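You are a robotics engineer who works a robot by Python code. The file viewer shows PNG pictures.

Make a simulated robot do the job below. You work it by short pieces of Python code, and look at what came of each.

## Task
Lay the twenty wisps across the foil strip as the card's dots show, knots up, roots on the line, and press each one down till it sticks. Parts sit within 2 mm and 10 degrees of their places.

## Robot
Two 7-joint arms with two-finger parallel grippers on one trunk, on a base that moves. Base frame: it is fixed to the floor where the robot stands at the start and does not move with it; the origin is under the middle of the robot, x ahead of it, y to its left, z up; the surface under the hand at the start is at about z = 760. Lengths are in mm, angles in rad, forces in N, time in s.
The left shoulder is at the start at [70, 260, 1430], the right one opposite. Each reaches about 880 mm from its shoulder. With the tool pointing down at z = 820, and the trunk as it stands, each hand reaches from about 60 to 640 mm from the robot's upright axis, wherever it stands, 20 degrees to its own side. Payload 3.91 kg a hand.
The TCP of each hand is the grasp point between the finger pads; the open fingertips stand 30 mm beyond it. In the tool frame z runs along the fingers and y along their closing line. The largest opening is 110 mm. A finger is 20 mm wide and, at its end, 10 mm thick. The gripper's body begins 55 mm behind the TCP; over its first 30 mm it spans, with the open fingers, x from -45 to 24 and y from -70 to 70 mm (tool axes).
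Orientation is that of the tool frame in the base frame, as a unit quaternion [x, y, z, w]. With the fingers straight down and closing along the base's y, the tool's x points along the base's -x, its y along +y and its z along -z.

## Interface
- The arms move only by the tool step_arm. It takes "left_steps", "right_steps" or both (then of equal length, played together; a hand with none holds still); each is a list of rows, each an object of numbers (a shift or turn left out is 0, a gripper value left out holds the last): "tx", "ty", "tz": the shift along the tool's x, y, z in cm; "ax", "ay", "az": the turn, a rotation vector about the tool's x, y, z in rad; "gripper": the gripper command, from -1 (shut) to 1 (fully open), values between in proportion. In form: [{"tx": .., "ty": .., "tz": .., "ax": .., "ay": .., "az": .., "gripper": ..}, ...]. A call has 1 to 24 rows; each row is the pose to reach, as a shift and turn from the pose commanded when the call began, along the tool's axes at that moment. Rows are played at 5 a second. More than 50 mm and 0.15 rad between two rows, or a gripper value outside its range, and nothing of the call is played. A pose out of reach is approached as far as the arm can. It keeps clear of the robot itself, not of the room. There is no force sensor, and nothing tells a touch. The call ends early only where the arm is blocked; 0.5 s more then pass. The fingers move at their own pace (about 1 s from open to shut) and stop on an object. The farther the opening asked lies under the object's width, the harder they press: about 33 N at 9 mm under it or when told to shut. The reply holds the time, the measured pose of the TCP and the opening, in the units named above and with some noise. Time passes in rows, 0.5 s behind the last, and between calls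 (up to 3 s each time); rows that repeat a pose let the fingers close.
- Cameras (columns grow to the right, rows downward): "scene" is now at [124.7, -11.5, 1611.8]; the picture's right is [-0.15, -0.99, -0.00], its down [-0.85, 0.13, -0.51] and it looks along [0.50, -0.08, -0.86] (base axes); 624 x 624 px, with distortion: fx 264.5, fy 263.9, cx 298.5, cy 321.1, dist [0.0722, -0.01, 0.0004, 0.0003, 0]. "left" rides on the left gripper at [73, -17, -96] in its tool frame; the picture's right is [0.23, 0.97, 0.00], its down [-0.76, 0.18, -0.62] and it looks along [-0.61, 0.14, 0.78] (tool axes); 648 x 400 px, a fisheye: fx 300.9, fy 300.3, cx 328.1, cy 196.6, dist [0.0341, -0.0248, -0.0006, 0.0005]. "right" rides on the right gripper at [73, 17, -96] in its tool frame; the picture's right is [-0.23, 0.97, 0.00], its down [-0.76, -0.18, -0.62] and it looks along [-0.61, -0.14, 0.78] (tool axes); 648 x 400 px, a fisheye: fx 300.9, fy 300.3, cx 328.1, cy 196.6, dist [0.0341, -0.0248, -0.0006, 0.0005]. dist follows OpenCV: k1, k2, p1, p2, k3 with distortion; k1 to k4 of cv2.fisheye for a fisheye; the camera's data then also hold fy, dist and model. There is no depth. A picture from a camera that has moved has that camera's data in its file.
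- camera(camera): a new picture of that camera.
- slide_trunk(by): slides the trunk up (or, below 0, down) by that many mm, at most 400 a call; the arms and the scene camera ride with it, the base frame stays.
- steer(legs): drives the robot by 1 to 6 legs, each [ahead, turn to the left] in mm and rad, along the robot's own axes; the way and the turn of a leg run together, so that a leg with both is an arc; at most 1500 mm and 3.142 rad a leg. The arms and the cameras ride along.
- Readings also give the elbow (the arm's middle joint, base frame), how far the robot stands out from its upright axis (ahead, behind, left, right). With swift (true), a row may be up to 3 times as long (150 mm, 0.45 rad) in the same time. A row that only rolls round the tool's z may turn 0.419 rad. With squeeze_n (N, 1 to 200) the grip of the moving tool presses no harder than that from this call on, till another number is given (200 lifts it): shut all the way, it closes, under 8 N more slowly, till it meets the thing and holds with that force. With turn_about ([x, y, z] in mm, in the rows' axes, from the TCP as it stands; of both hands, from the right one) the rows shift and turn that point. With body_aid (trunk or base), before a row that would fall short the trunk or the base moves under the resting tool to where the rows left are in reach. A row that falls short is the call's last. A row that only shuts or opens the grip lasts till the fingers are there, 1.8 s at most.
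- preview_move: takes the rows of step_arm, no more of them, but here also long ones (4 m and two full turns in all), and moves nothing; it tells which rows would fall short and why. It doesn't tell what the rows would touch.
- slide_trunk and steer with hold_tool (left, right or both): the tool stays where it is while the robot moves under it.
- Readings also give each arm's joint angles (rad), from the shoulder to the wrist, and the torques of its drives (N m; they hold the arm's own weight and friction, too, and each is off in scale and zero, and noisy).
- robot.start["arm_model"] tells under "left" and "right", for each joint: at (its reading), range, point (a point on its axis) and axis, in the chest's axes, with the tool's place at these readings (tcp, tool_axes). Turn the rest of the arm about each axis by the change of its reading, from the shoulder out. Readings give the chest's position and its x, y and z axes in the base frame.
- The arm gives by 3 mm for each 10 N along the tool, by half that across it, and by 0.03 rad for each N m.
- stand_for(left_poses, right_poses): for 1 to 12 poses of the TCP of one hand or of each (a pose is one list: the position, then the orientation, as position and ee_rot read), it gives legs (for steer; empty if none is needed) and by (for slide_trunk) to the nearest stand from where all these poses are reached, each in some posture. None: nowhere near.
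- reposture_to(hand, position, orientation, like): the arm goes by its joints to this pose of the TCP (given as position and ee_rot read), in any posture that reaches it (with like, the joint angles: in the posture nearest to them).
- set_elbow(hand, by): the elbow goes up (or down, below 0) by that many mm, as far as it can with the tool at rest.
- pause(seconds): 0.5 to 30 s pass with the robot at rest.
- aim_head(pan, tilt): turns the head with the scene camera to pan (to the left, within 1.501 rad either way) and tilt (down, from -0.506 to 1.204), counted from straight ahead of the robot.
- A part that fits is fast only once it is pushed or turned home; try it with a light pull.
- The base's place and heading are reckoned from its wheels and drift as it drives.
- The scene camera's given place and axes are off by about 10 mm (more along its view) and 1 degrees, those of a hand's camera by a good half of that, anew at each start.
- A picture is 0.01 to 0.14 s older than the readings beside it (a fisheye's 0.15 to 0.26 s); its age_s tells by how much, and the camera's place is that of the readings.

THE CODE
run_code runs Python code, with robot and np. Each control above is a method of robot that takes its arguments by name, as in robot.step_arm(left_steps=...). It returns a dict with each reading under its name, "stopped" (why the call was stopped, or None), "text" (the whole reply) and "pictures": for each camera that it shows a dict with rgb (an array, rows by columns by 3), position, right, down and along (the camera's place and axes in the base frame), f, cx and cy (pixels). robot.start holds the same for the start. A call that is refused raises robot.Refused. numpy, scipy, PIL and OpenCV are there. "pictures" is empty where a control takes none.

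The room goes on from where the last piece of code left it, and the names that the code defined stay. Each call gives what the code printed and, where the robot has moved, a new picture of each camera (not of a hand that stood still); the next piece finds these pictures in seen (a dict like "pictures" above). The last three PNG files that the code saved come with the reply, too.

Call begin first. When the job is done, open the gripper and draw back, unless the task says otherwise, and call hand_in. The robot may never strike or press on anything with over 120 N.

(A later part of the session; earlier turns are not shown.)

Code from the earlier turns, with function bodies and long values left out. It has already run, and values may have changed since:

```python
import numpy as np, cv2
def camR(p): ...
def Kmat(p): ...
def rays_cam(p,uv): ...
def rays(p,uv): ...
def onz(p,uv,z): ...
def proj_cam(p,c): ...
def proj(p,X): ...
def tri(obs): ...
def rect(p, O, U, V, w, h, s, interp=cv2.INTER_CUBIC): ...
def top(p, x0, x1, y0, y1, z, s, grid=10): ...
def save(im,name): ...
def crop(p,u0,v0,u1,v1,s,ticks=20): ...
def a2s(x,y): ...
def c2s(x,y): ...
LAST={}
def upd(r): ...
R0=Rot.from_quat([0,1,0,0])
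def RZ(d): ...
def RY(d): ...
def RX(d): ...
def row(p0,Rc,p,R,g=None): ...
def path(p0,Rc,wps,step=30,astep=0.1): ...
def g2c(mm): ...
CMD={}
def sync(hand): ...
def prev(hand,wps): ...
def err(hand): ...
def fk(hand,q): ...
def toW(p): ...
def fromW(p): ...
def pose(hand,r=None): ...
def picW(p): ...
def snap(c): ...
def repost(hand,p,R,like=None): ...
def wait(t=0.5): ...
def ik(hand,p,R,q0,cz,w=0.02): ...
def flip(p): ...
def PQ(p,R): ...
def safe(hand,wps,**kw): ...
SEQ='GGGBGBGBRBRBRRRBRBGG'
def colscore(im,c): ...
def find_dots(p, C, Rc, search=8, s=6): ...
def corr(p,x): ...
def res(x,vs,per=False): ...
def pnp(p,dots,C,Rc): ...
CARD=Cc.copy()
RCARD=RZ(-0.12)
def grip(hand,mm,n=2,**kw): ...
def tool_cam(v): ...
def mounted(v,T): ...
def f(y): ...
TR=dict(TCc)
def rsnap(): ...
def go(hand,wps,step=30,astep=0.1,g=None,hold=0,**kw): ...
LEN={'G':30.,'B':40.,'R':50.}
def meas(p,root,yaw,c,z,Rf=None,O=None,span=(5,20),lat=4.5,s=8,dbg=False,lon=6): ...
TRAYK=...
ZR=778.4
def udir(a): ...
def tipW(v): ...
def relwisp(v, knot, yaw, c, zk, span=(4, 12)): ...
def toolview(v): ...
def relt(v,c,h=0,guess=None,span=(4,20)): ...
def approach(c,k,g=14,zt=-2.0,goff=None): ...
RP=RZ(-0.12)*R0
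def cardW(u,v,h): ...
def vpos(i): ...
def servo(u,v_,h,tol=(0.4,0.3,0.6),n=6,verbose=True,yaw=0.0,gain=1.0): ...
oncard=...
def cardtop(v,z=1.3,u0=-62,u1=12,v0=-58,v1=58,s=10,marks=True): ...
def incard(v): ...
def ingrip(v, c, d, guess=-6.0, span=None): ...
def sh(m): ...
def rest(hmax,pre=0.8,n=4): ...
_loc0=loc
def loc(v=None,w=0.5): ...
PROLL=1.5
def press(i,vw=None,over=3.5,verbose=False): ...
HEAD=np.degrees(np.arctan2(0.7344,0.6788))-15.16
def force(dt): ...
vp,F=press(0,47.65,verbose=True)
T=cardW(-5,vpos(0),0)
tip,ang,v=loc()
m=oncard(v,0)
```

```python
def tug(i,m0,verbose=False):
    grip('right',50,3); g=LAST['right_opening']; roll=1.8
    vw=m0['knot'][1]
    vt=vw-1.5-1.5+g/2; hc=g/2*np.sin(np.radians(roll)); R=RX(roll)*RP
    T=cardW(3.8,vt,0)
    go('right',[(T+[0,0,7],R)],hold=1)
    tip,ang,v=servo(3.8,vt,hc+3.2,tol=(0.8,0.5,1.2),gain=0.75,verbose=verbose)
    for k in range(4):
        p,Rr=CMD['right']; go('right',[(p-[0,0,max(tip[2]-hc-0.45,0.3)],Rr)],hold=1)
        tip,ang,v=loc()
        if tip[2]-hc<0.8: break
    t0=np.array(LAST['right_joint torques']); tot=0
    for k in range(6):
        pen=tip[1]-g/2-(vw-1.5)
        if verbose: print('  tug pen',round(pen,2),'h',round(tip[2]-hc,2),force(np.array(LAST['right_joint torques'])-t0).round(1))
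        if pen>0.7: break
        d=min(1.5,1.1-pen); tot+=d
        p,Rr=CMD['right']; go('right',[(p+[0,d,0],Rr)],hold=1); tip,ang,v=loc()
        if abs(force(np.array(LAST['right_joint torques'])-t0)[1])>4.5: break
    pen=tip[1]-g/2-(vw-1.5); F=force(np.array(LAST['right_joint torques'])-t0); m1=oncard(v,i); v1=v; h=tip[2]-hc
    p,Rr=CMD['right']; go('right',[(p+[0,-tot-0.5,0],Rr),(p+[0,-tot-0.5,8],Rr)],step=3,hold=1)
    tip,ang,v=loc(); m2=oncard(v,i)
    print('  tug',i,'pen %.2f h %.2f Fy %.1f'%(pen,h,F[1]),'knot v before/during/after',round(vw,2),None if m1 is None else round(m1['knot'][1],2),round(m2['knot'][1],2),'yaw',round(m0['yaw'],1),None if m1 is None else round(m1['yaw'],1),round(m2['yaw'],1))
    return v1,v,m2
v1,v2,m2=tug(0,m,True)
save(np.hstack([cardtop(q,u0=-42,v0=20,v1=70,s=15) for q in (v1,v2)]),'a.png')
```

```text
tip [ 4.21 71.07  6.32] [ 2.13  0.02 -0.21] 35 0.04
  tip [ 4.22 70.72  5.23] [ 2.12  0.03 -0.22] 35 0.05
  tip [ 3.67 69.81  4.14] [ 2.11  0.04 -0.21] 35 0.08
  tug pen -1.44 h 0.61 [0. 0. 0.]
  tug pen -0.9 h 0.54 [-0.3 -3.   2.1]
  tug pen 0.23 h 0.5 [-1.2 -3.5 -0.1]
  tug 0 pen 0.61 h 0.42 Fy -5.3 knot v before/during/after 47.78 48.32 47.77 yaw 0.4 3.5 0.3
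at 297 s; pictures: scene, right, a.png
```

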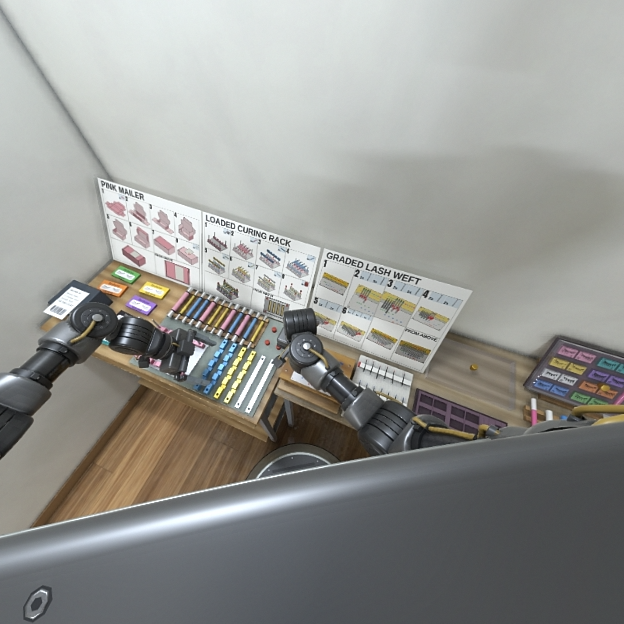

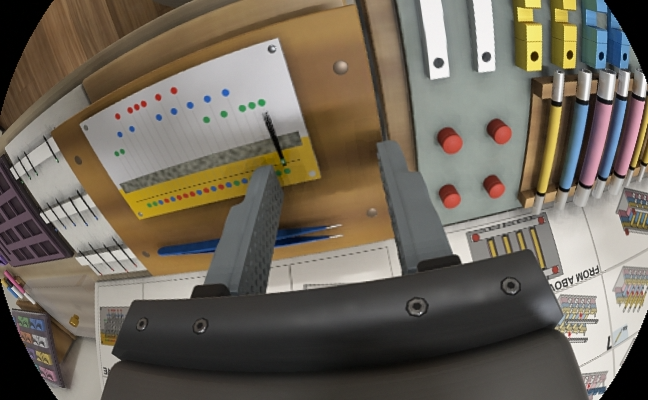

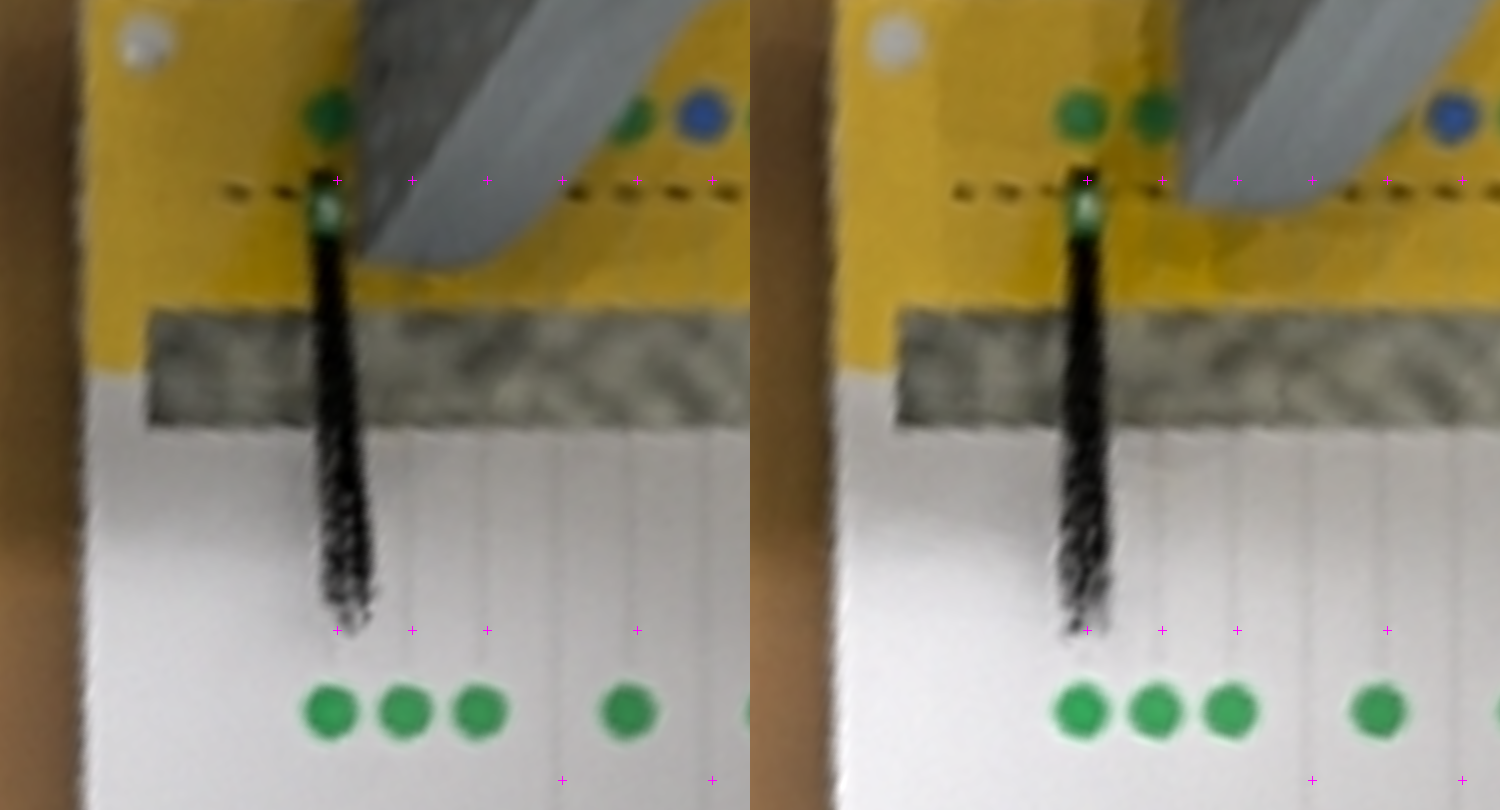

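```python
PITCH=5.0; TP=np.tan(np.radians(PITCH))
EDGE={'G':360.6,'B':428.6,'R':504.5}
def levelview(v,R):
    q=dict(v); q['position']=R.apply(TR['position']-[0,0,30])
    for k in('right','down','along'): q[k]=R.apply(TR[k])
    return q
def ridge_edge(v,R,zr,x0=-17.):
    # x of the ridge's near top edge, in level axes from the fingertip centre
    q=levelview(v,R); s=10
    im=rect(q,[x0-5,-50,zr],[1,0,0],[0,1,0],10,100,s,cv2.INTER_LINEAR).astype(np.float32).mean(2)
    im=cv2.GaussianBlur(im,(0,0),2); g=np.diff(np.log(im+10),axis=1); xs=[]
    for j in range(0,1000,20):
        y=j/s-50+1
        if abs(y)<4: continue
        pr=g[j:j+20].mean(0); i=pr.argmax()
        if pr[i]>0.008 and 3<i<len(pr)-4:
            w=np.clip(pr[i-3:i+4]-pr[i]*0.5,0,None); xs.append((y,x0-5+((w*np.arange(i-3,i+4)).sum()/w.sum()+.5)/s))
    xs=np.array(xs); med=np.median(xs[:,1]); ok=abs(xs[:,1]-med)<0.6
    k=np.polyfit(xs[ok,0],xs[ok,1],1); return k[1],int(ok.sum())
def pick(c,k,pre=2.0):
    kx,ky,ka=k; cx=EDGE[c]+1.0
    P=np.array([cx,ky-(kx-cx)*np.tan(np.radians(ka)),0]); goff=(kx-cx)/np.cos(np.radians(ka))
    R=RZ(ka)*RY(PITCH)*R0
    def TCP(h): return np.array([P[0],P[1],ZR+h])-R.apply([0,0,30])
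    p,Rc=CMD['right']
    wps=[]
    if np.linalg.norm(p[:2]-P[:2])>15:
        zs=882 if p[1]>-10 else max(p[2],830)
        wps=[([p[0],p[1],zs],Rc),([TCP(0)[0],min(P[1],-30) if p[1]>-10 else P[1],zs],R)]
    if safe('right',wps+[(TCP(14),R)],g=14) is None: raise RuntimeError('unreachable')
    go('right',[(TCP(4),R)],hold=1)
    for it in range(4):
        wait(); v=rsnap(); h=tipW(v)[0][2]-ZR; h=0.5*(h+4.0)
        e,_=ridge_edge(v,R,-h)
        m=meas(levelview(v,R),(goff+2.7,0),ka,c,1.0-h,span=(4,20))
        if m is None: raise RuntimeError('wisp not seen')
        lat=m['knot'][1]-m['knot'][0]*np.tan(np.radians(m['yaw'])); dy=m['yaw']-ka; dx=e+17
        print('  hover',m['knot'].round(2),'dyaw %.2f lat %.2f dx %.2f h %.1f'%(dy,lat,dx,h))
        if abs(dx)<1.5 and abs(lat)<0.6 and abs(dy)<1.0: break
        P=P+0.8*np.array([dx if abs(dx)>1 else 0,lat,0]); ka=m['yaw']; R=RZ(ka)*RY(PITCH)*R0
        go('right',[(TCP(4),R)],hold=1)
    t0=np.array(LAST['right_joint torques'])
    go('right',[(TCP(-pre),R)],step=3,hold=2)
    for it in range(4):
        wait(); F=force(np.array(LAST['right_joint torques'])-t0)
        if F[2]>3.5: break
        pre+=0.8; go('right',[(TCP(-pre),R)],hold=2)
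    va=rsnap(); zr=0.09
    e,n=ridge_edge(va,R,zr); zr=-(e+16)*TP; e,n=ridge_edge(va,R,zr)
    m=meas(levelview(va,R),(goff+2.7,0),ka,c,zr+0.9,span=(4,20))
    print('  down',sh(m),'edge %.2f (%d)'%(e,n),'F',F.round(1),'pre',pre)
    return dict(c=c,R=R,ka=ka,zr=zr,e=e,m=m,va=va,TCP0=TCP(0))
def close_lift(S):
    R=S['R']; c=S['c']
    o=grip('right',2.7,2); wait(); vb=rsnap(); e2,n=ridge_edge(vb,R,S['zr'])
    S['vb']=vb; S['kx']=(S['m']['knot'][0]+e2-S['e'])/np.cos(np.radians(S['ka']))
    print('  closed',o,LAST['right_opening'],'shift %.2f'%(e2-S['e']),'knot ahead %.2f'%S['kx'])
    go('right',[(S['TCP0']+[0,0,10],R)],step=4,hold=1); wait(); S['vc']=rsnap()
    print('  lifted',LAST['right_opening'])
    return S
S=pick('G',TRAYK['G'][2])
save(crop(flip(S['va']),250,170,400,290,8,0),'a.png')
```

```text
hover [ 6.35 -0.11] dyaw 0.14 lat -0.12 dx 0.85 h 4.3
  down (array([6.03, 0.12]), array([9.13, 0.13]), 0.24, 2.34, 13, 33) edge -16.28 (30) F [-0.8 -1.7  5.2] pre 2.0
at 302 s; pictures: scene, right, a.png
```

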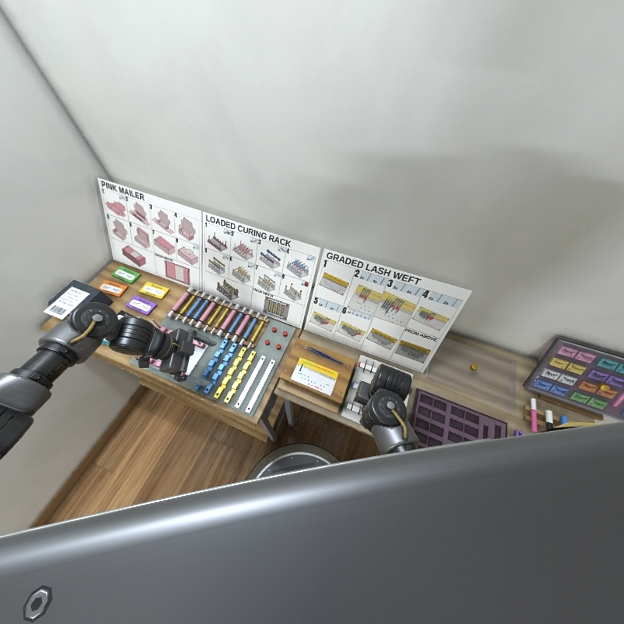

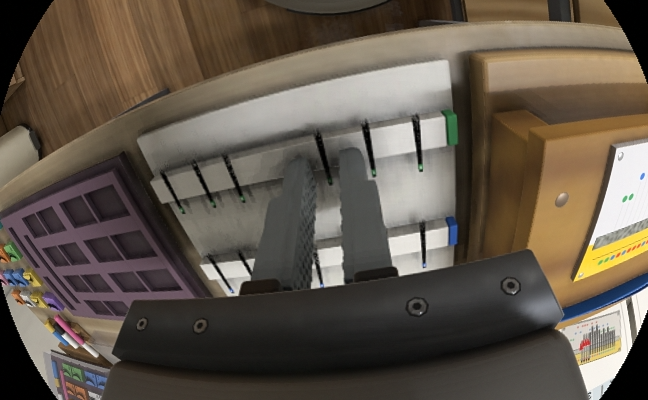

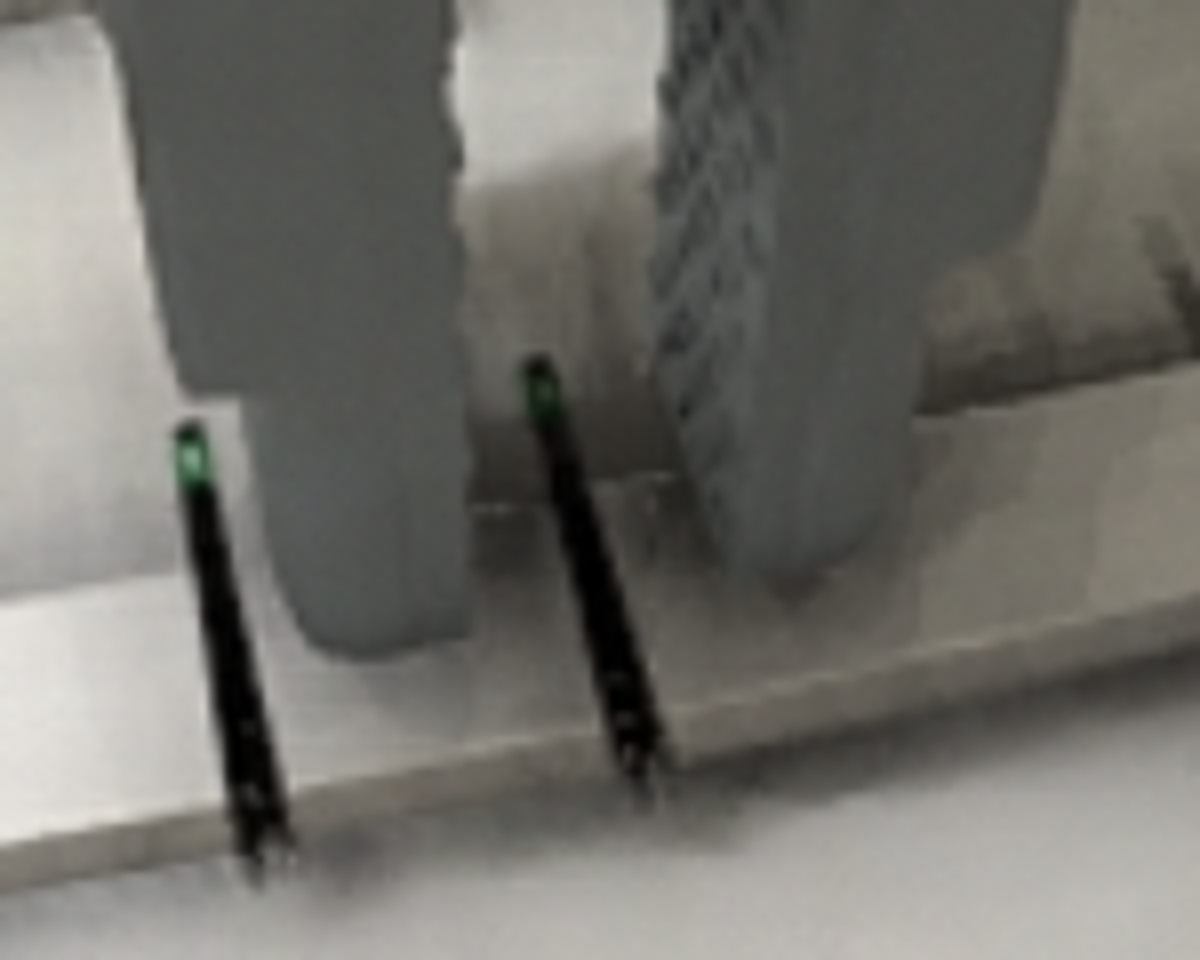

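```python
print(grip('right',8,2))
S=close_lift(S)
save(np.hstack([crop(flip(S[k]),290,205,360,300,9,0) for k in ('va','vb','vc')]),'a.png')
```

```text
8.6
  closed 3.3 3.3 shift 0.27 knot ahead 6.29
  lifted 2.5
at 306 s; pictures: scene, right, a.png
```

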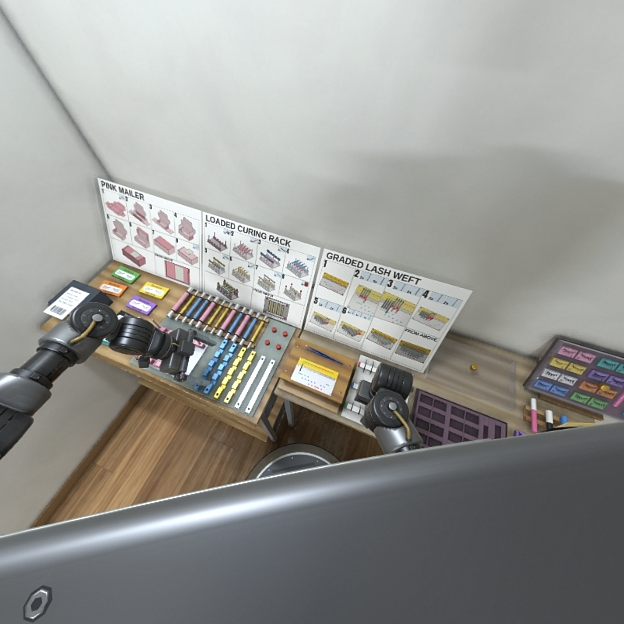

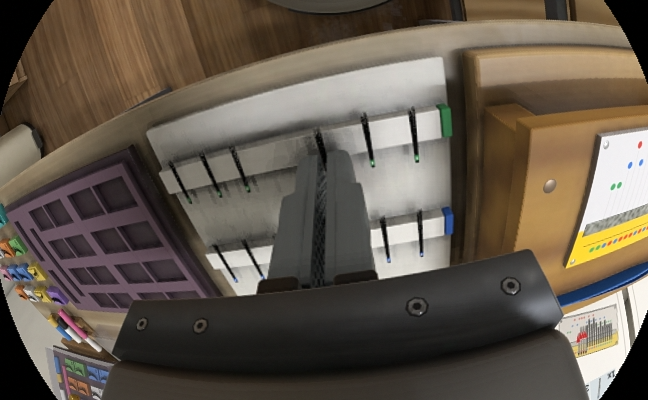

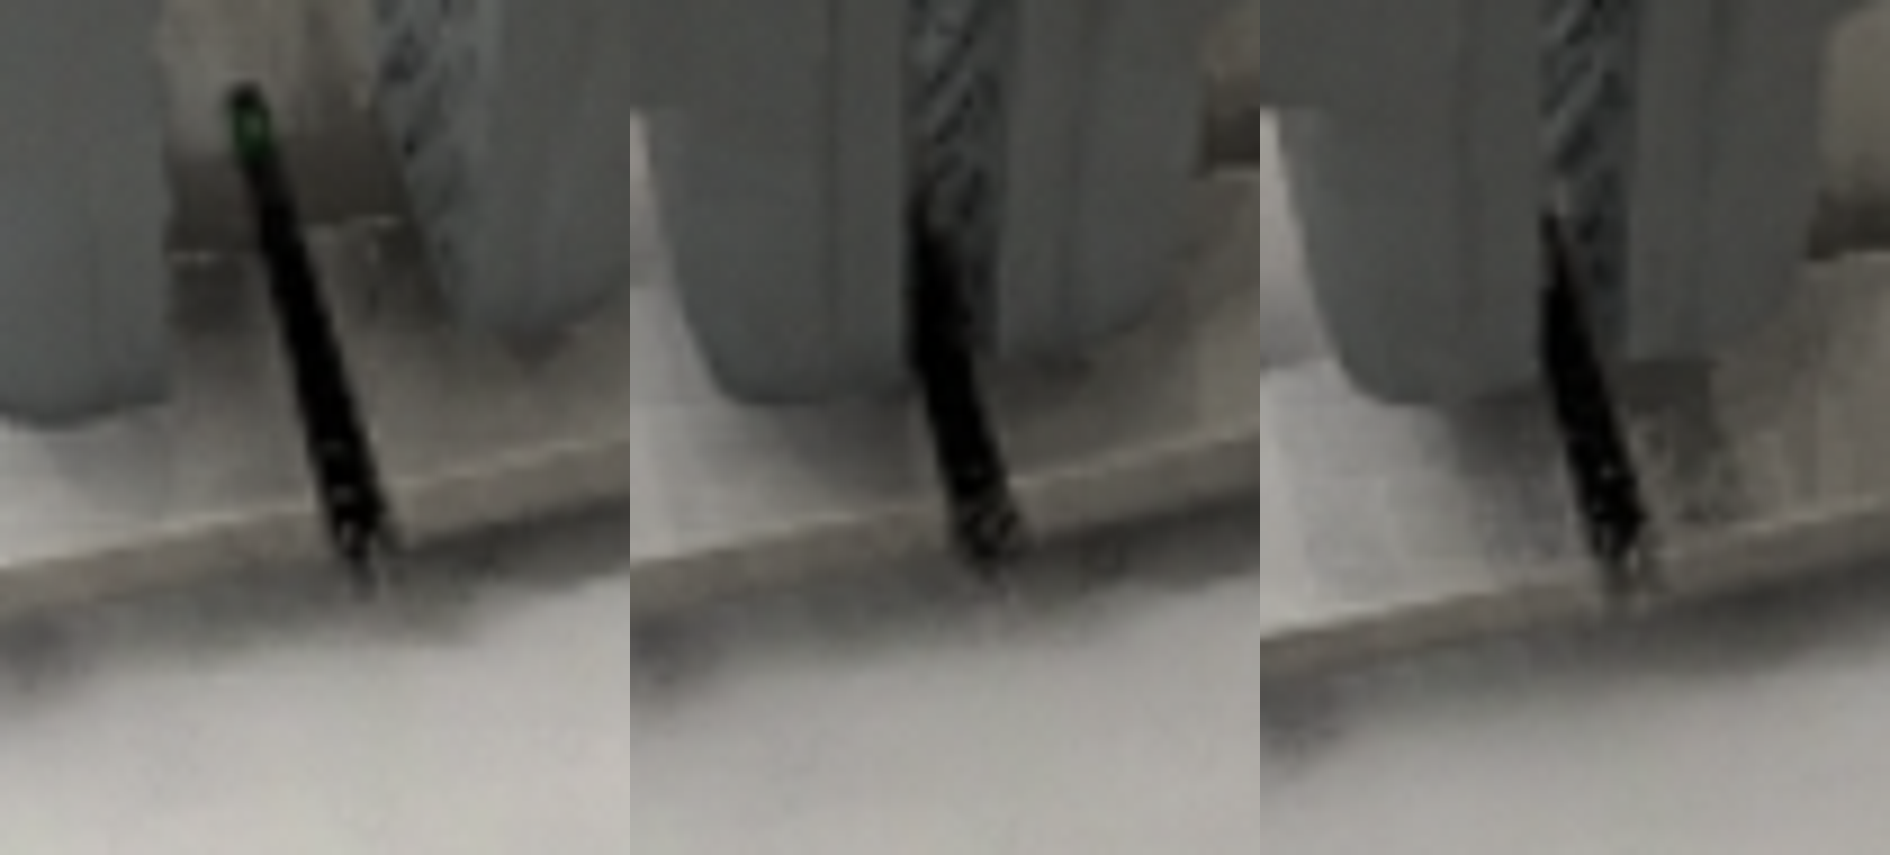

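```python
def wline(v,R,z,x0,x1,dbg=False):
    # centre line and end of the wisp's free part, in level axes from the fingertip centre
    q=levelview(v,R); s=8; xa=x0-8
    g=rect(q,[xa,-5,z],[1,0,0],[0,1,0],x1-xa,10,s).astype(np.float32).mean(2)
    xs=np.arange(g.shape[1])/s+xa; ys=np.arange(g.shape[0])/s-5
    cov=[];cen=[]
    for i in range(g.shape[1]):
        pr=g[:,i]; l=np.median(pr[(ys>-3.6)&(ys<-2.5)]); r_=np.median(pr[(ys>2.7)&(ys<3.8)])
        bg=np.interp(ys,[-3,3.2],[l,r_]); d=np.clip((1-pr/bg-0.15)/0.7,0,1)*(abs(ys-0.1)<2.6)
        cov.append(d.sum()/s); cen.append((d*ys).sum()/max(d.sum(),1e-6))
    cov=np.array(cov);cen=np.array(cen)
    ok=(xs>x0+4.5); k=np.polyfit(xs[ok],cen[ok],1)
    pl=np.median(cov[(xs>x0+5)&(xs<x0+10)])
    xe=x0+7-np.sum(np.clip(cov[(xs<x0+7)&(xs>x0-3.5)]/pl,0,1.2))/s
    return dict(y=float(np.mean(cen[ok])),xm=float(xs[ok].mean()),yaw=float(np.degrees(np.arctan(k[0]))),xe=float(xe),pl=float(pl))
RLV=RY(PITCH)*R0
def grip_state(S,v):
    x0=S['kx']+2.9-LEN[S['c']]
    a=wline(S['va'],RLV,S['zr']+0.5,x0,-10.5); b=wline(v,RLV,S['zr']+0.5,x0,-10.5)
    ka=S['m']['knot'][0]/np.cos(np.radians(S['ka']))
    print('  grip: y %.2f yaw %.1f pl %.1f | knot by edge %.2f by tip %.2f'%(b['y'],b['yaw'],b['pl'],S['kx'],ka+b['xe']-a['xe']))
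    return b,ka+b['xe']-a['xe']
RC=RZ(-0.12)*RX(-0.1)*RY(PITCH-0.15)*R0
KU=-2.9
def carry(S,i):
    p,R=CMD['right']; u=KU-S['kx']
    T=CARD+RCARD.apply([u,vpos(i),0])-RC.apply([0,0,30])
    wps=[([p[0],min(p[1],-25),882],RC),([T[0],T[1],882],RC),(T+[0,0,9],RC)]
    if p[1]>-25: wps=[([p[0],p[1],830],R)]+wps
    if safe('right',wps,step=25,hold=1) is None: raise RuntimeError('unreachable')
    tip,ang,v=loc(); S['vd']=v; print('  at card',tip.round(2),ang.round(2),LAST['right_opening'])
    return grip_state(S,v)
grip_state(S,S['vb']); grip_state(S,S['vc'])
b,kt=carry(S,1)
save(np.hstack([crop(flip(S[k]),290,205,360,300,9,0) for k in ('vc','vd')]),'a.png')
```

```text
grip: y 0.15 yaw 0.2 pl 3.0 | knot by edge 6.29 by tip 6.12
  grip: y 0.16 yaw 1.2 pl 2.8 | knot by edge 6.29 by tip 5.36
  at card [-9.21 42.81  9.42] [ 0.1   5.02 -0.04] 2.5
  grip: y 0.22 yaw 0.7 pl 2.9 | knot by edge 6.29 by tip 6.02
at 310 s; pictures: scene, right, a.png
```

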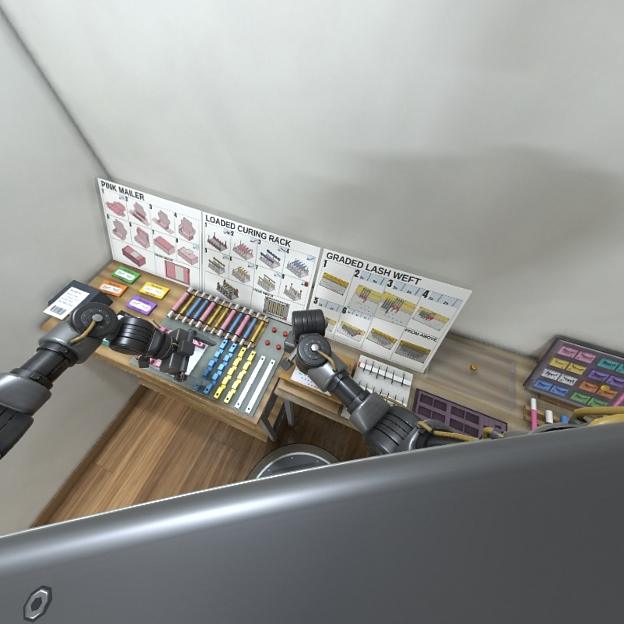

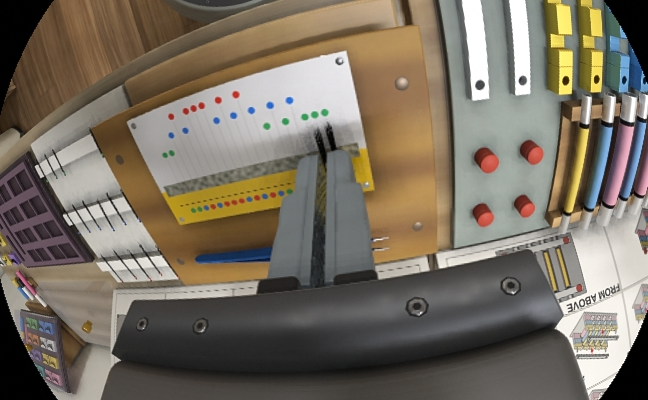

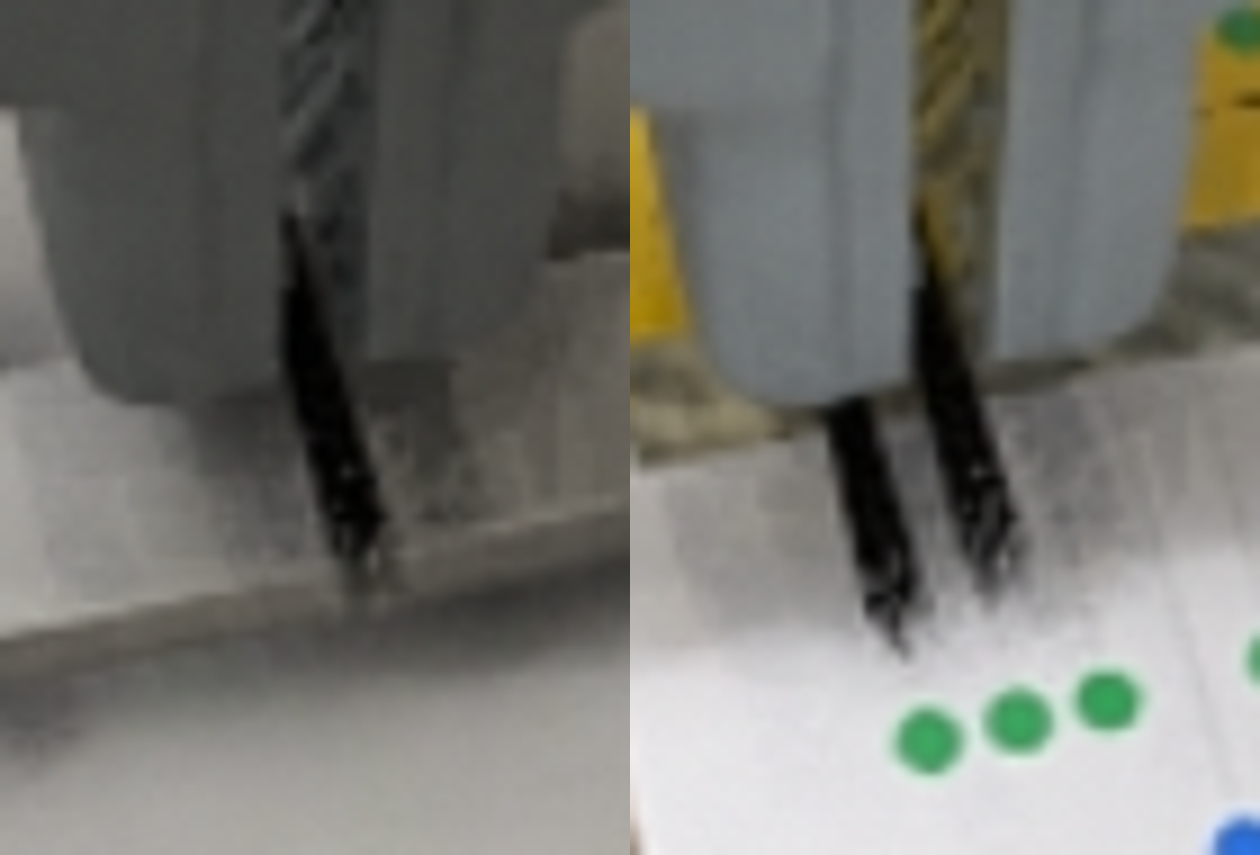

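```python
def drop(S,i,kx,y0=0.22,h=2.7,verbose=False,dv=0.0):
    u=KU-kx; vt=vpos(i)-y0+dv
    for rnd in range(3):
        tip,ang,v=servo(u,vt,h,tol=(0.35,0.3,0.55),gain=0.7,n=8,verbose=verbose)
        if abs(tip[0]-u)<0.5 and abs(tip[1]-vt)<0.4 and tip[2]<h+0.7: break
    else: raise RuntimeError('no settle %s'%tip)
    print('  release at',(tip-[u,vt,0]).round(2),ang.round(2),LAST['right_opening'])
    grip('right',14,2); p,R=CMD['right']
    go('right',[(p+[0,0,7],R)],hold=1); grip('right',24,2)
    tip,ang,v=loc(); m=oncard(v,i,span=(4,LEN[SEQ[i]]-8)); print('  landed',i,sh(m),'target v',vpos(i))
    return v,m
v,m=drop(S,1,6.15,verbose=True)
save(cardtop(v,u0=-42,v0=20,s=20),'a.png')
```

```text
tip [-9.21 42.65  9.37] [ 0.1   5.03 -0.04] 32 0.04
  tip [-9.16 42.75  5.19] [ 0.09  5.04 -0.04] 32 0.04
  tip [-9.23 42.92  3.07] [ 0.07  5.03 -0.04] 32 0.04
  tip [-8.7  42.03  2.96] [ 0.09  5.01 -0.04] 32 0.05
  release at [ 0.35 -0.25  2.96] [ 0.09  5.01 -0.04] 2.5
  landed 1 (array([-2.91, 42.39]), array([ 0.39, 42.41]), 0.41, 2.44, 21, 37) target v 42.5
at 316 s; pictures: scene, right, a.png
```

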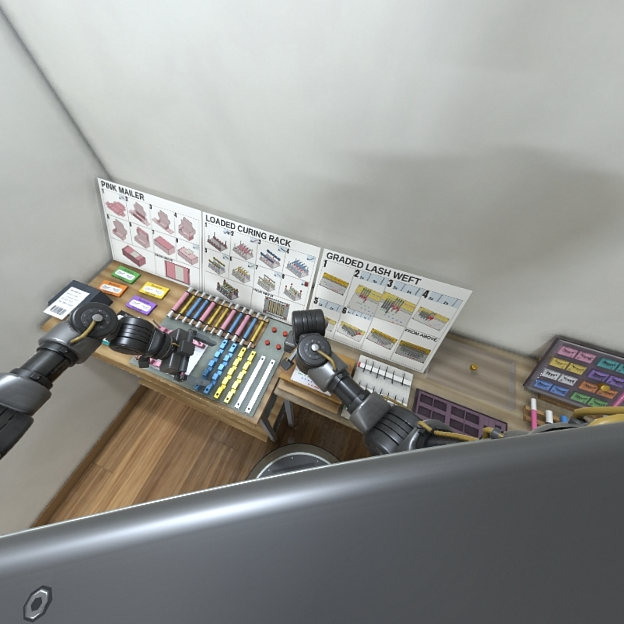

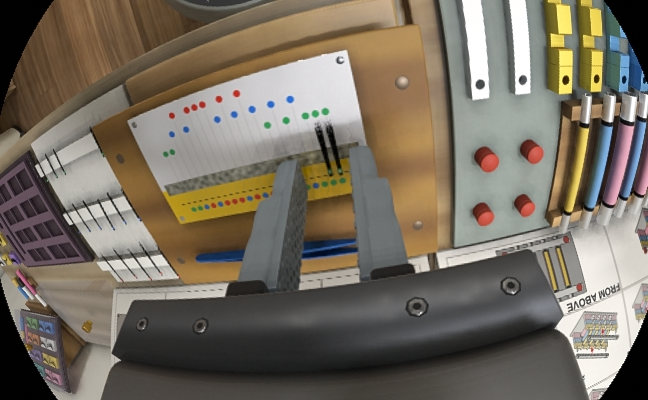

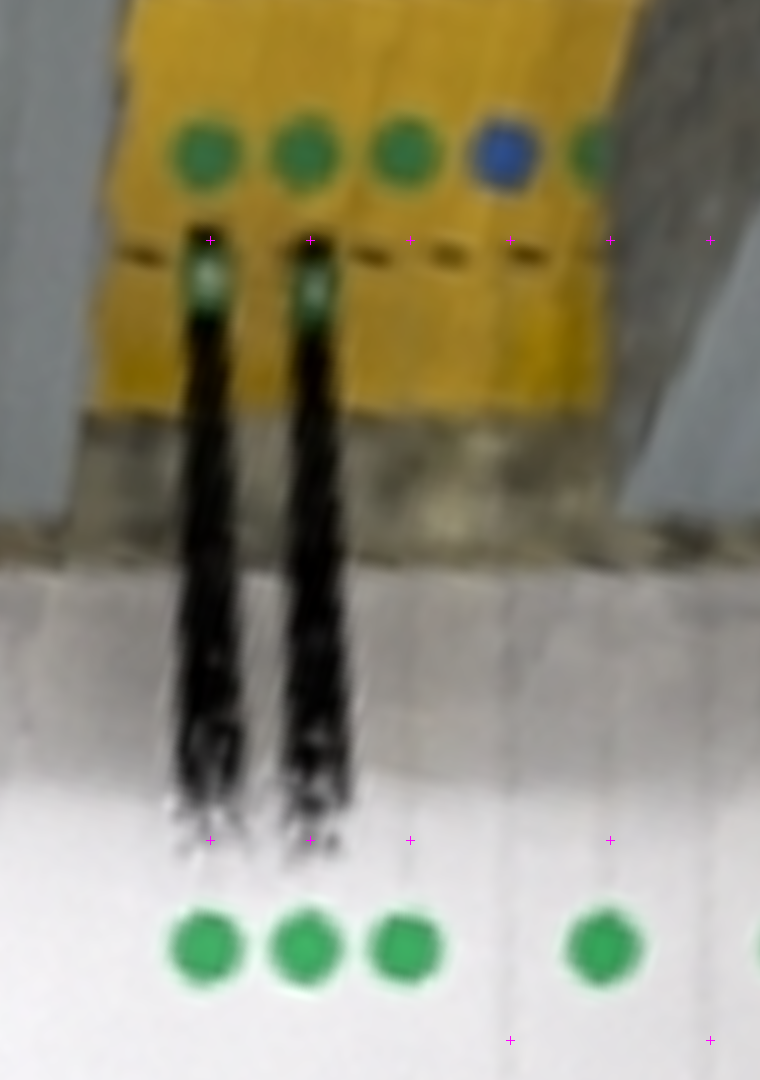

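```python
def look(i,h=9):
    T=cardW(-5,vpos(i),0); go('right',[(T+[0,0,h],RP)],hold=1)
    tip,ang,v=loc(); m=oncard(v,i,span=(4,LEN[SEQ[i]]-8)); return v,m
vp,F=press(1,m['knot'][1])
v,m=look(1); print(sh(m))
v1,v2,m2=tug(1,m)
save(np.hstack([cardtop(q,u0=-42,v0=20,v1=60,s=15) for q in (vp,v1,v2)]),'a.png')
```

```text
press 1 tip [-12.13   0.11   1.37] [ 1.6 -0.1  0. ] F [-0.6 -0.4  8.1]
(array([-3.06, 42.4 ]), array([ 0.19, 42.43]), 0.48, 2.48, 22, 37)
  tug 1 pen 0.71 h 0.56 Fy -2.3 knot v before/during/after 42.4 42.96 42.39 yaw 0.5 3.6 0.2
at 335 s; pictures: scene, right, a.png
```

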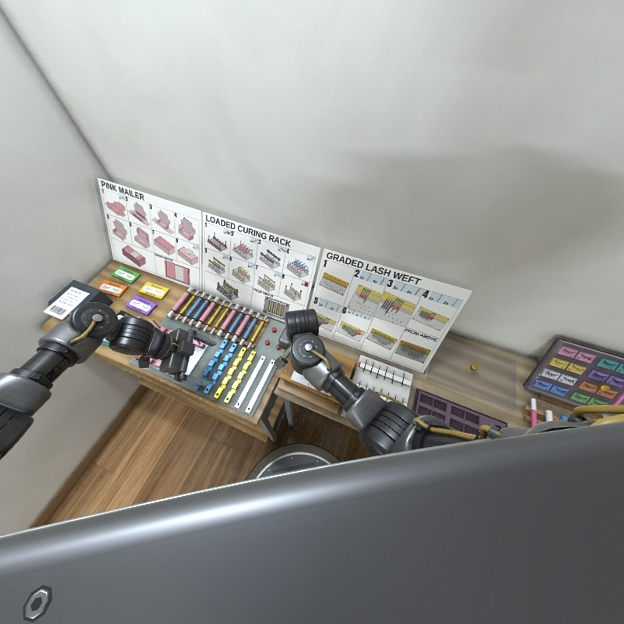

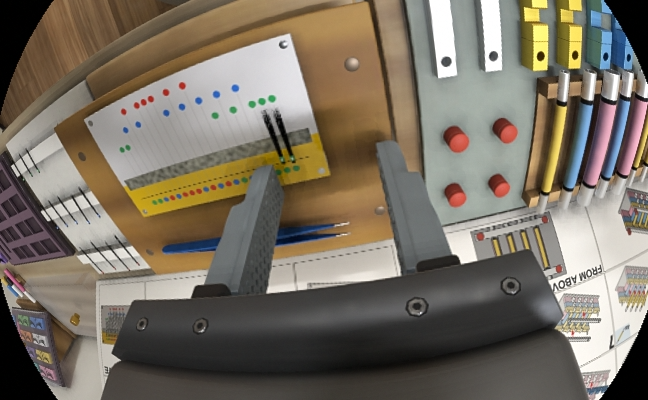

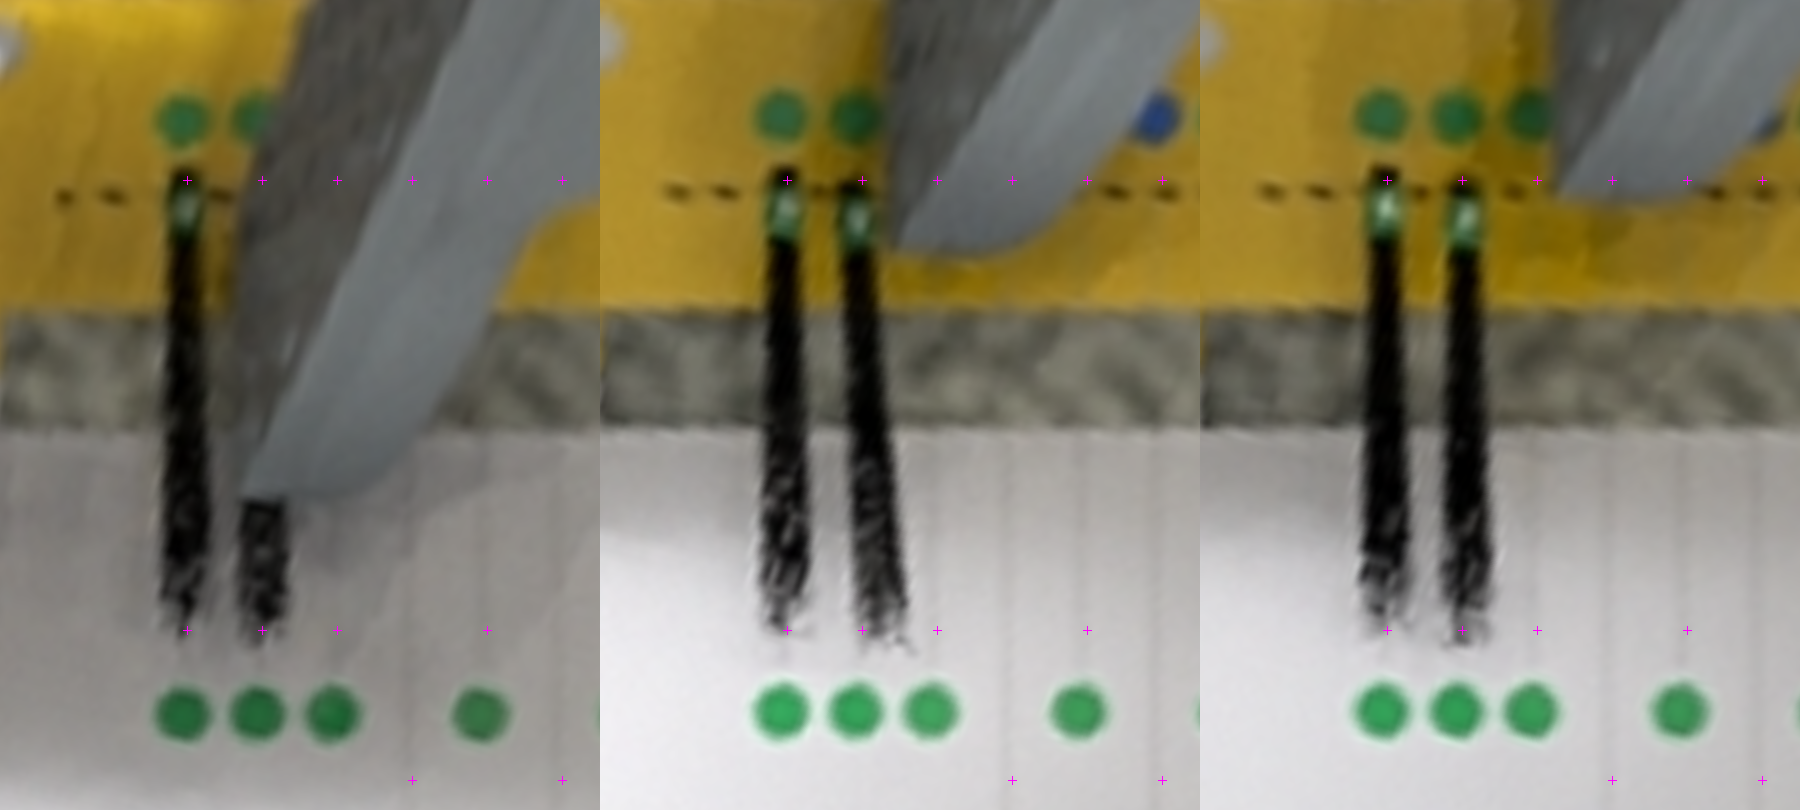

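```python
LOG={}
def pick(c,k,pre=2.0,g=14):
    kx,ky,ka=k; cx=EDGE[c]+1.0
    P=np.array([cx,ky-(kx-cx)*np.tan(np.radians(ka)),0]); goff=(kx-cx)/np.cos(np.radians(ka))
    R=RZ(ka)*RY(PITCH)*R0
    def TCP(h): return np.array([P[0],P[1],ZR+h])-R.apply([0,0,30])
    p,Rc=CMD['right']
    wps=[]
    if np.linalg.norm(p[:2]-P[:2])>15:
        zs=882 if p[1]>-10 else max(p[2],830)
        wps=[([p[0],p[1],zs],Rc),([TCP(0)[0],min(P[1],-30) if p[1]>-10 else P[1],zs],R)]
    if safe('right',wps+[(TCP(14),R)],g=g) is None: raise RuntimeError('unreachable')
    go('right',[(TCP(4),R)],hold=1)
    for it in range(5):
        wait(); v=rsnap(); h=tipW(v)[0][2]-ZR; h=0.5*(h+4.0)
        e,_=ridge_edge(v,R,-h)
        m=meas(levelview(v,R),(goff+2.7,0),ka,c,1.0-h,span=(4,20))
        if m is None: raise RuntimeError('wisp not seen')
        lat=m['knot'][1]-m['knot'][0]*np.tan(np.radians(m['yaw'])); dy=m['yaw']-ka; dx=e+17
        if abs(dx)<1.5 and abs(lat)<0.6 and abs(dy)<1.0: break
        assert abs(lat)<3 and abs(dy)<6 and abs(dx)<4,(lat,dy,dx)
        P=P+0.8*np.array([dx if abs(dx)>1 else 0,lat,0]); ka=m['yaw']; R=RZ(ka)*RY(PITCH)*R0
        go('right',[(TCP(4),R)],hold=1)
    t0=np.array(LAST['right_joint torques'])
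    go('right',[(TCP(-pre),R)],step=3,hold=2)
    for it in range(4):
        wait(); F=force(np.array(LAST['right_joint torques'])-t0)
        if F[2]>3.5: break
        pre+=0.8; go('right',[(TCP(-pre),R)],hold=2)
    va=rsnap(); zr=0.09
    e,n=ridge_edge(va,R,zr); zr=-(e+16)*TP; e,n=ridge_edge(va,R,zr)
    m=meas(levelview(va,R),(goff+2.7,0),ka,c,zr+0.9,span=(4,20))
    print('  down',sh(m),'edge %.2f (%d)'%(e,n),'F',F.round(1),'pre',pre)
    return dict(c=c,R=R,ka=ka,zr=zr,e=e,m=m,va=va,TCP0=TCP(0))
def press(i,vw=None,over=3.8,verbose=False):
    vw=vpos(i) if vw is None else vw
    g=LAST['right_opening']
    vt=vw+2.6+g/2
    R=RX(PROLL)*RP; hc=(g/2+2.6)*np.sin(np.radians(PROLL))
    T=cardW(-12,vt,0)
    go('right',[(T+[0,0,6],R)],hold=1)
    tip,ang,v=servo(-12,vt,4.0,tol=(1.0,0.5,1.2),gain=0.75,verbose=verbose)
    assert abs(tip[1]-vt)<1.0 and abs(tip[0]+12)<1.5
    t0=np.array(LAST['right_joint torques'])
    p,Rr=CMD['right']; go('right',[(p-[0,0,tip[2]-hc-1.4+over],Rr)],step=1.5,hold=3)
    for k in range(3):
        tip,ang,v=loc(w=0.8); F=force(np.array(LAST['right_joint torques'])-t0)
        if F[2]>8 or k==2: break
        p,Rr=CMD['right']; go('right',[(p-[0,0,1.2],Rr)],hold=2)
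    print('  press',i,'tip',(tip-[0,vt,hc]).round(2),'F',F.round(1))
    p,Rr=CMD['right']; go('right',[(p+[0,0,over+8],Rr)],step=3,hold=1)
    return v,F
def stage_pick(i,j):
    global S
    c=SEQ[i]; g=14 if j>0 else (12 if c=='R' else 10)
    print('wisp',i,c,'from',j)
    S=pick(c,TRAYK[c][j],g=g)
    m=S['m']; lat=m['knot'][1]-m['knot'][0]*np.tan(np.radians(m['yaw']))
    assert abs(lat)<1.5 and abs(S['e']+17)<2.5,(lat,S['e'])
    if g==14: grip('right',8,2)
    close_lift(S)
    b,kt=grip_state(S,S['vc'])
    assert 2.25<LAST['right_opening']<3.5 and abs(b['y']-0.2)<0.6 and abs(b['yaw'])<2.5 and abs(kt-S['kx'])<1.8,'not held properly'
def stage_place(i):
    global v,m
    b,kt=carry(S,i)
    assert 2.25<LAST['right_opening']<3.5 and abs(kt-S['kx'])<2.0,'changed in the grip'
    v,m=drop(S,i,S['kx']-0.2)
def stage_fix(i):
    global v,m
    assert m is not None and abs(m['knot'][0]-KU)<1.0 and abs(m['knot'][1]-vpos(i))<0.8 and abs(m['yaw'])<2.5,'landed off'
    vp,F=press(i,m['knot'][1]-9*np.tan(np.radians(m['yaw'])))
    v,m=look(i); print('  pressed',sh(m))
    v1,v,m2=tug(i,m); LOG[i]=(m,m2,F)
    assert abs(m2['knot'][1]-m['knot'][1])<0.2,'did not spring back'
def show():
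    tip,ang,v=loc(); save(cardtop(v,s=14),'a.png')
def one(i,j): stage_pick(i,j); stage_place(i); stage_fix(i)
one(2,1); show()
```

```text
wisp 2 G from 1
  down (array([6.93, 0.37]), array([9.78, 0.38]), 0.21, 2.34, 12, 33) edge -15.65 (22) F [-0.6 -1.2  5.2] pre 2.0
  closed 3.3 3.3 shift 0.03 knot ahead 6.96
  lifted 3.2
  grip: y 0.21 yaw -0.2 pl 2.8 | knot by edge 6.96 by tip 7.10
  at card [-10.28  38.01   9.08] [ 0.07  5.07 -0.04] 3.2
  grip: y 0.21 yaw 0.5 pl 2.7 | knot by edge 6.96 by tip 7.56
  release at [-0.28  0.25  2.36] [ 0.09  5.02 -0.04] 3.2
  landed 2 (array([-3.06, 37.72]), array([ 0.19, 37.71]), -0.31, 2.49, 20, 37) target v 37.5
  press 2 tip [-12.08   0.53   1.46] F [ 1.2 -2.5 11.2]
  pressed (array([-3.23, 37.74]), array([ 0.17, 37.73]), -0.25, 2.46, 24, 37)
  tug 2 pen 0.84 h 0.54 Fy -2.8 knot v before/during/after 37.74 38.31 37.77 yaw -0.3 2.7 -0.5
at 376 s; pictures: scene, right, a.png
```

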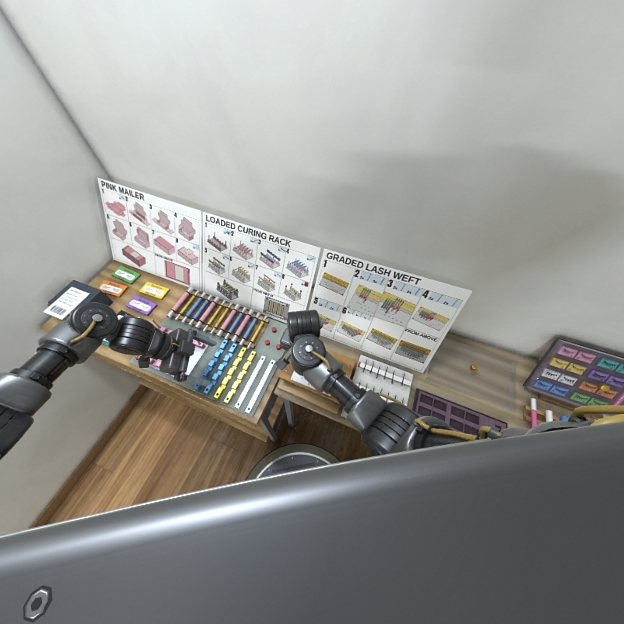

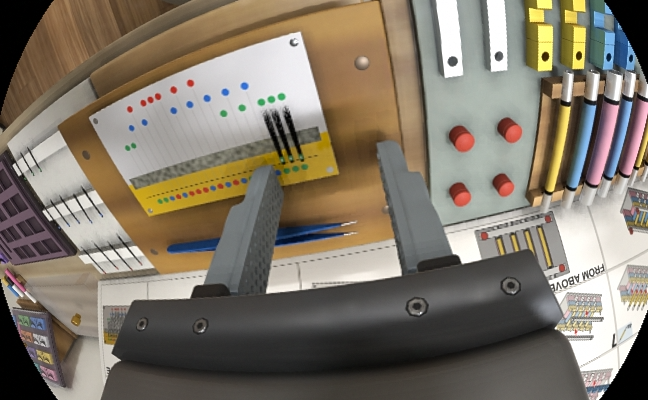

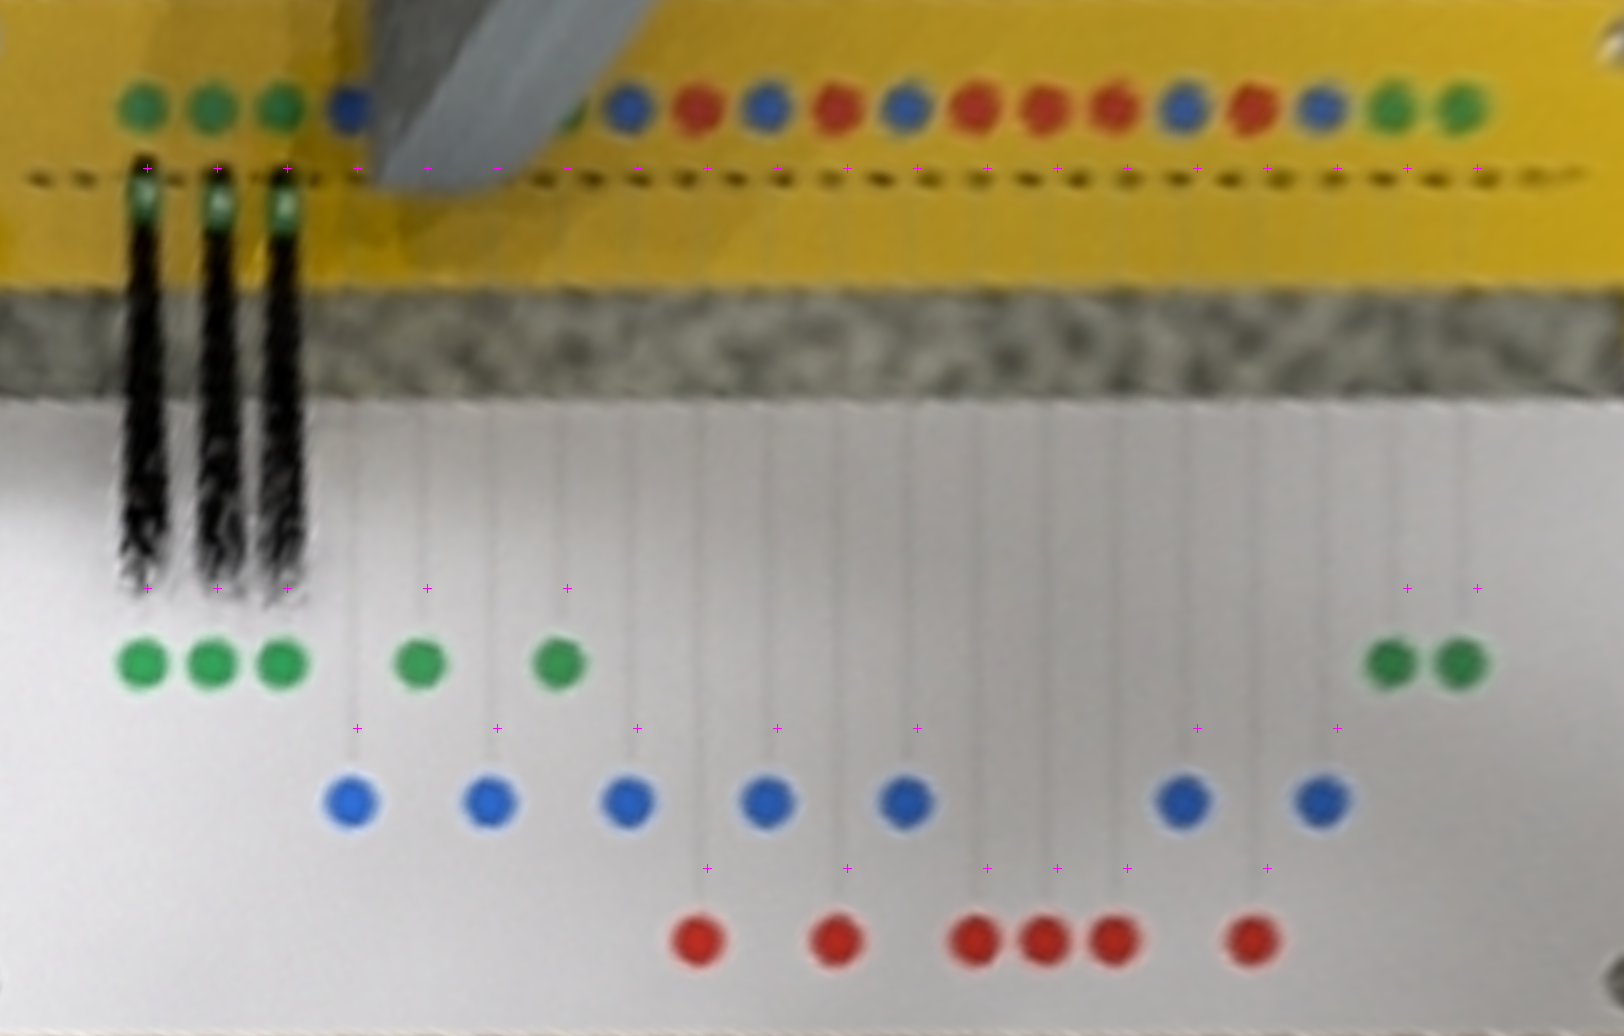

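```python
stage_pick(3,2); stage_place(3)
save(np.hstack([crop(flip(S[k]),290,195,360,320,8,0) for k in ('va','vc','vd')]),'b.png'); show()
```

```text
wisp 3 B from 2
  down (array([12.42, -1.05]), array([15.12, -1.05]), -0.12, 2.22, 21, 33) edge -15.60 (39) F [-0.7 -1.7  7.3] pre 2.8
  closed 2.8 2.8 shift 0.24 knot ahead 12.67
  lifted 2.8
  grip: y -0.11 yaw 0.5 pl 1.8 | knot by edge 12.67 by tip 12.66
  at card [-16.47  33.74   9.09] [0.21 5.04 0.  ] 2.8
  grip: y -0.06 yaw 0.4 pl 1.6 | knot by edge 12.67 by tip 13.47
  release at [ 0.19 -0.08  3.07] [ 0.26  5.02 -0.02] 2.8
  landed 3 (array([-2.37, 32.58]), array([ 0.78, 32.57]), -0.24, 2.41, 44, 57) target v 32.5
at 399 s; pictures: scene, right, b.png, a.png
```

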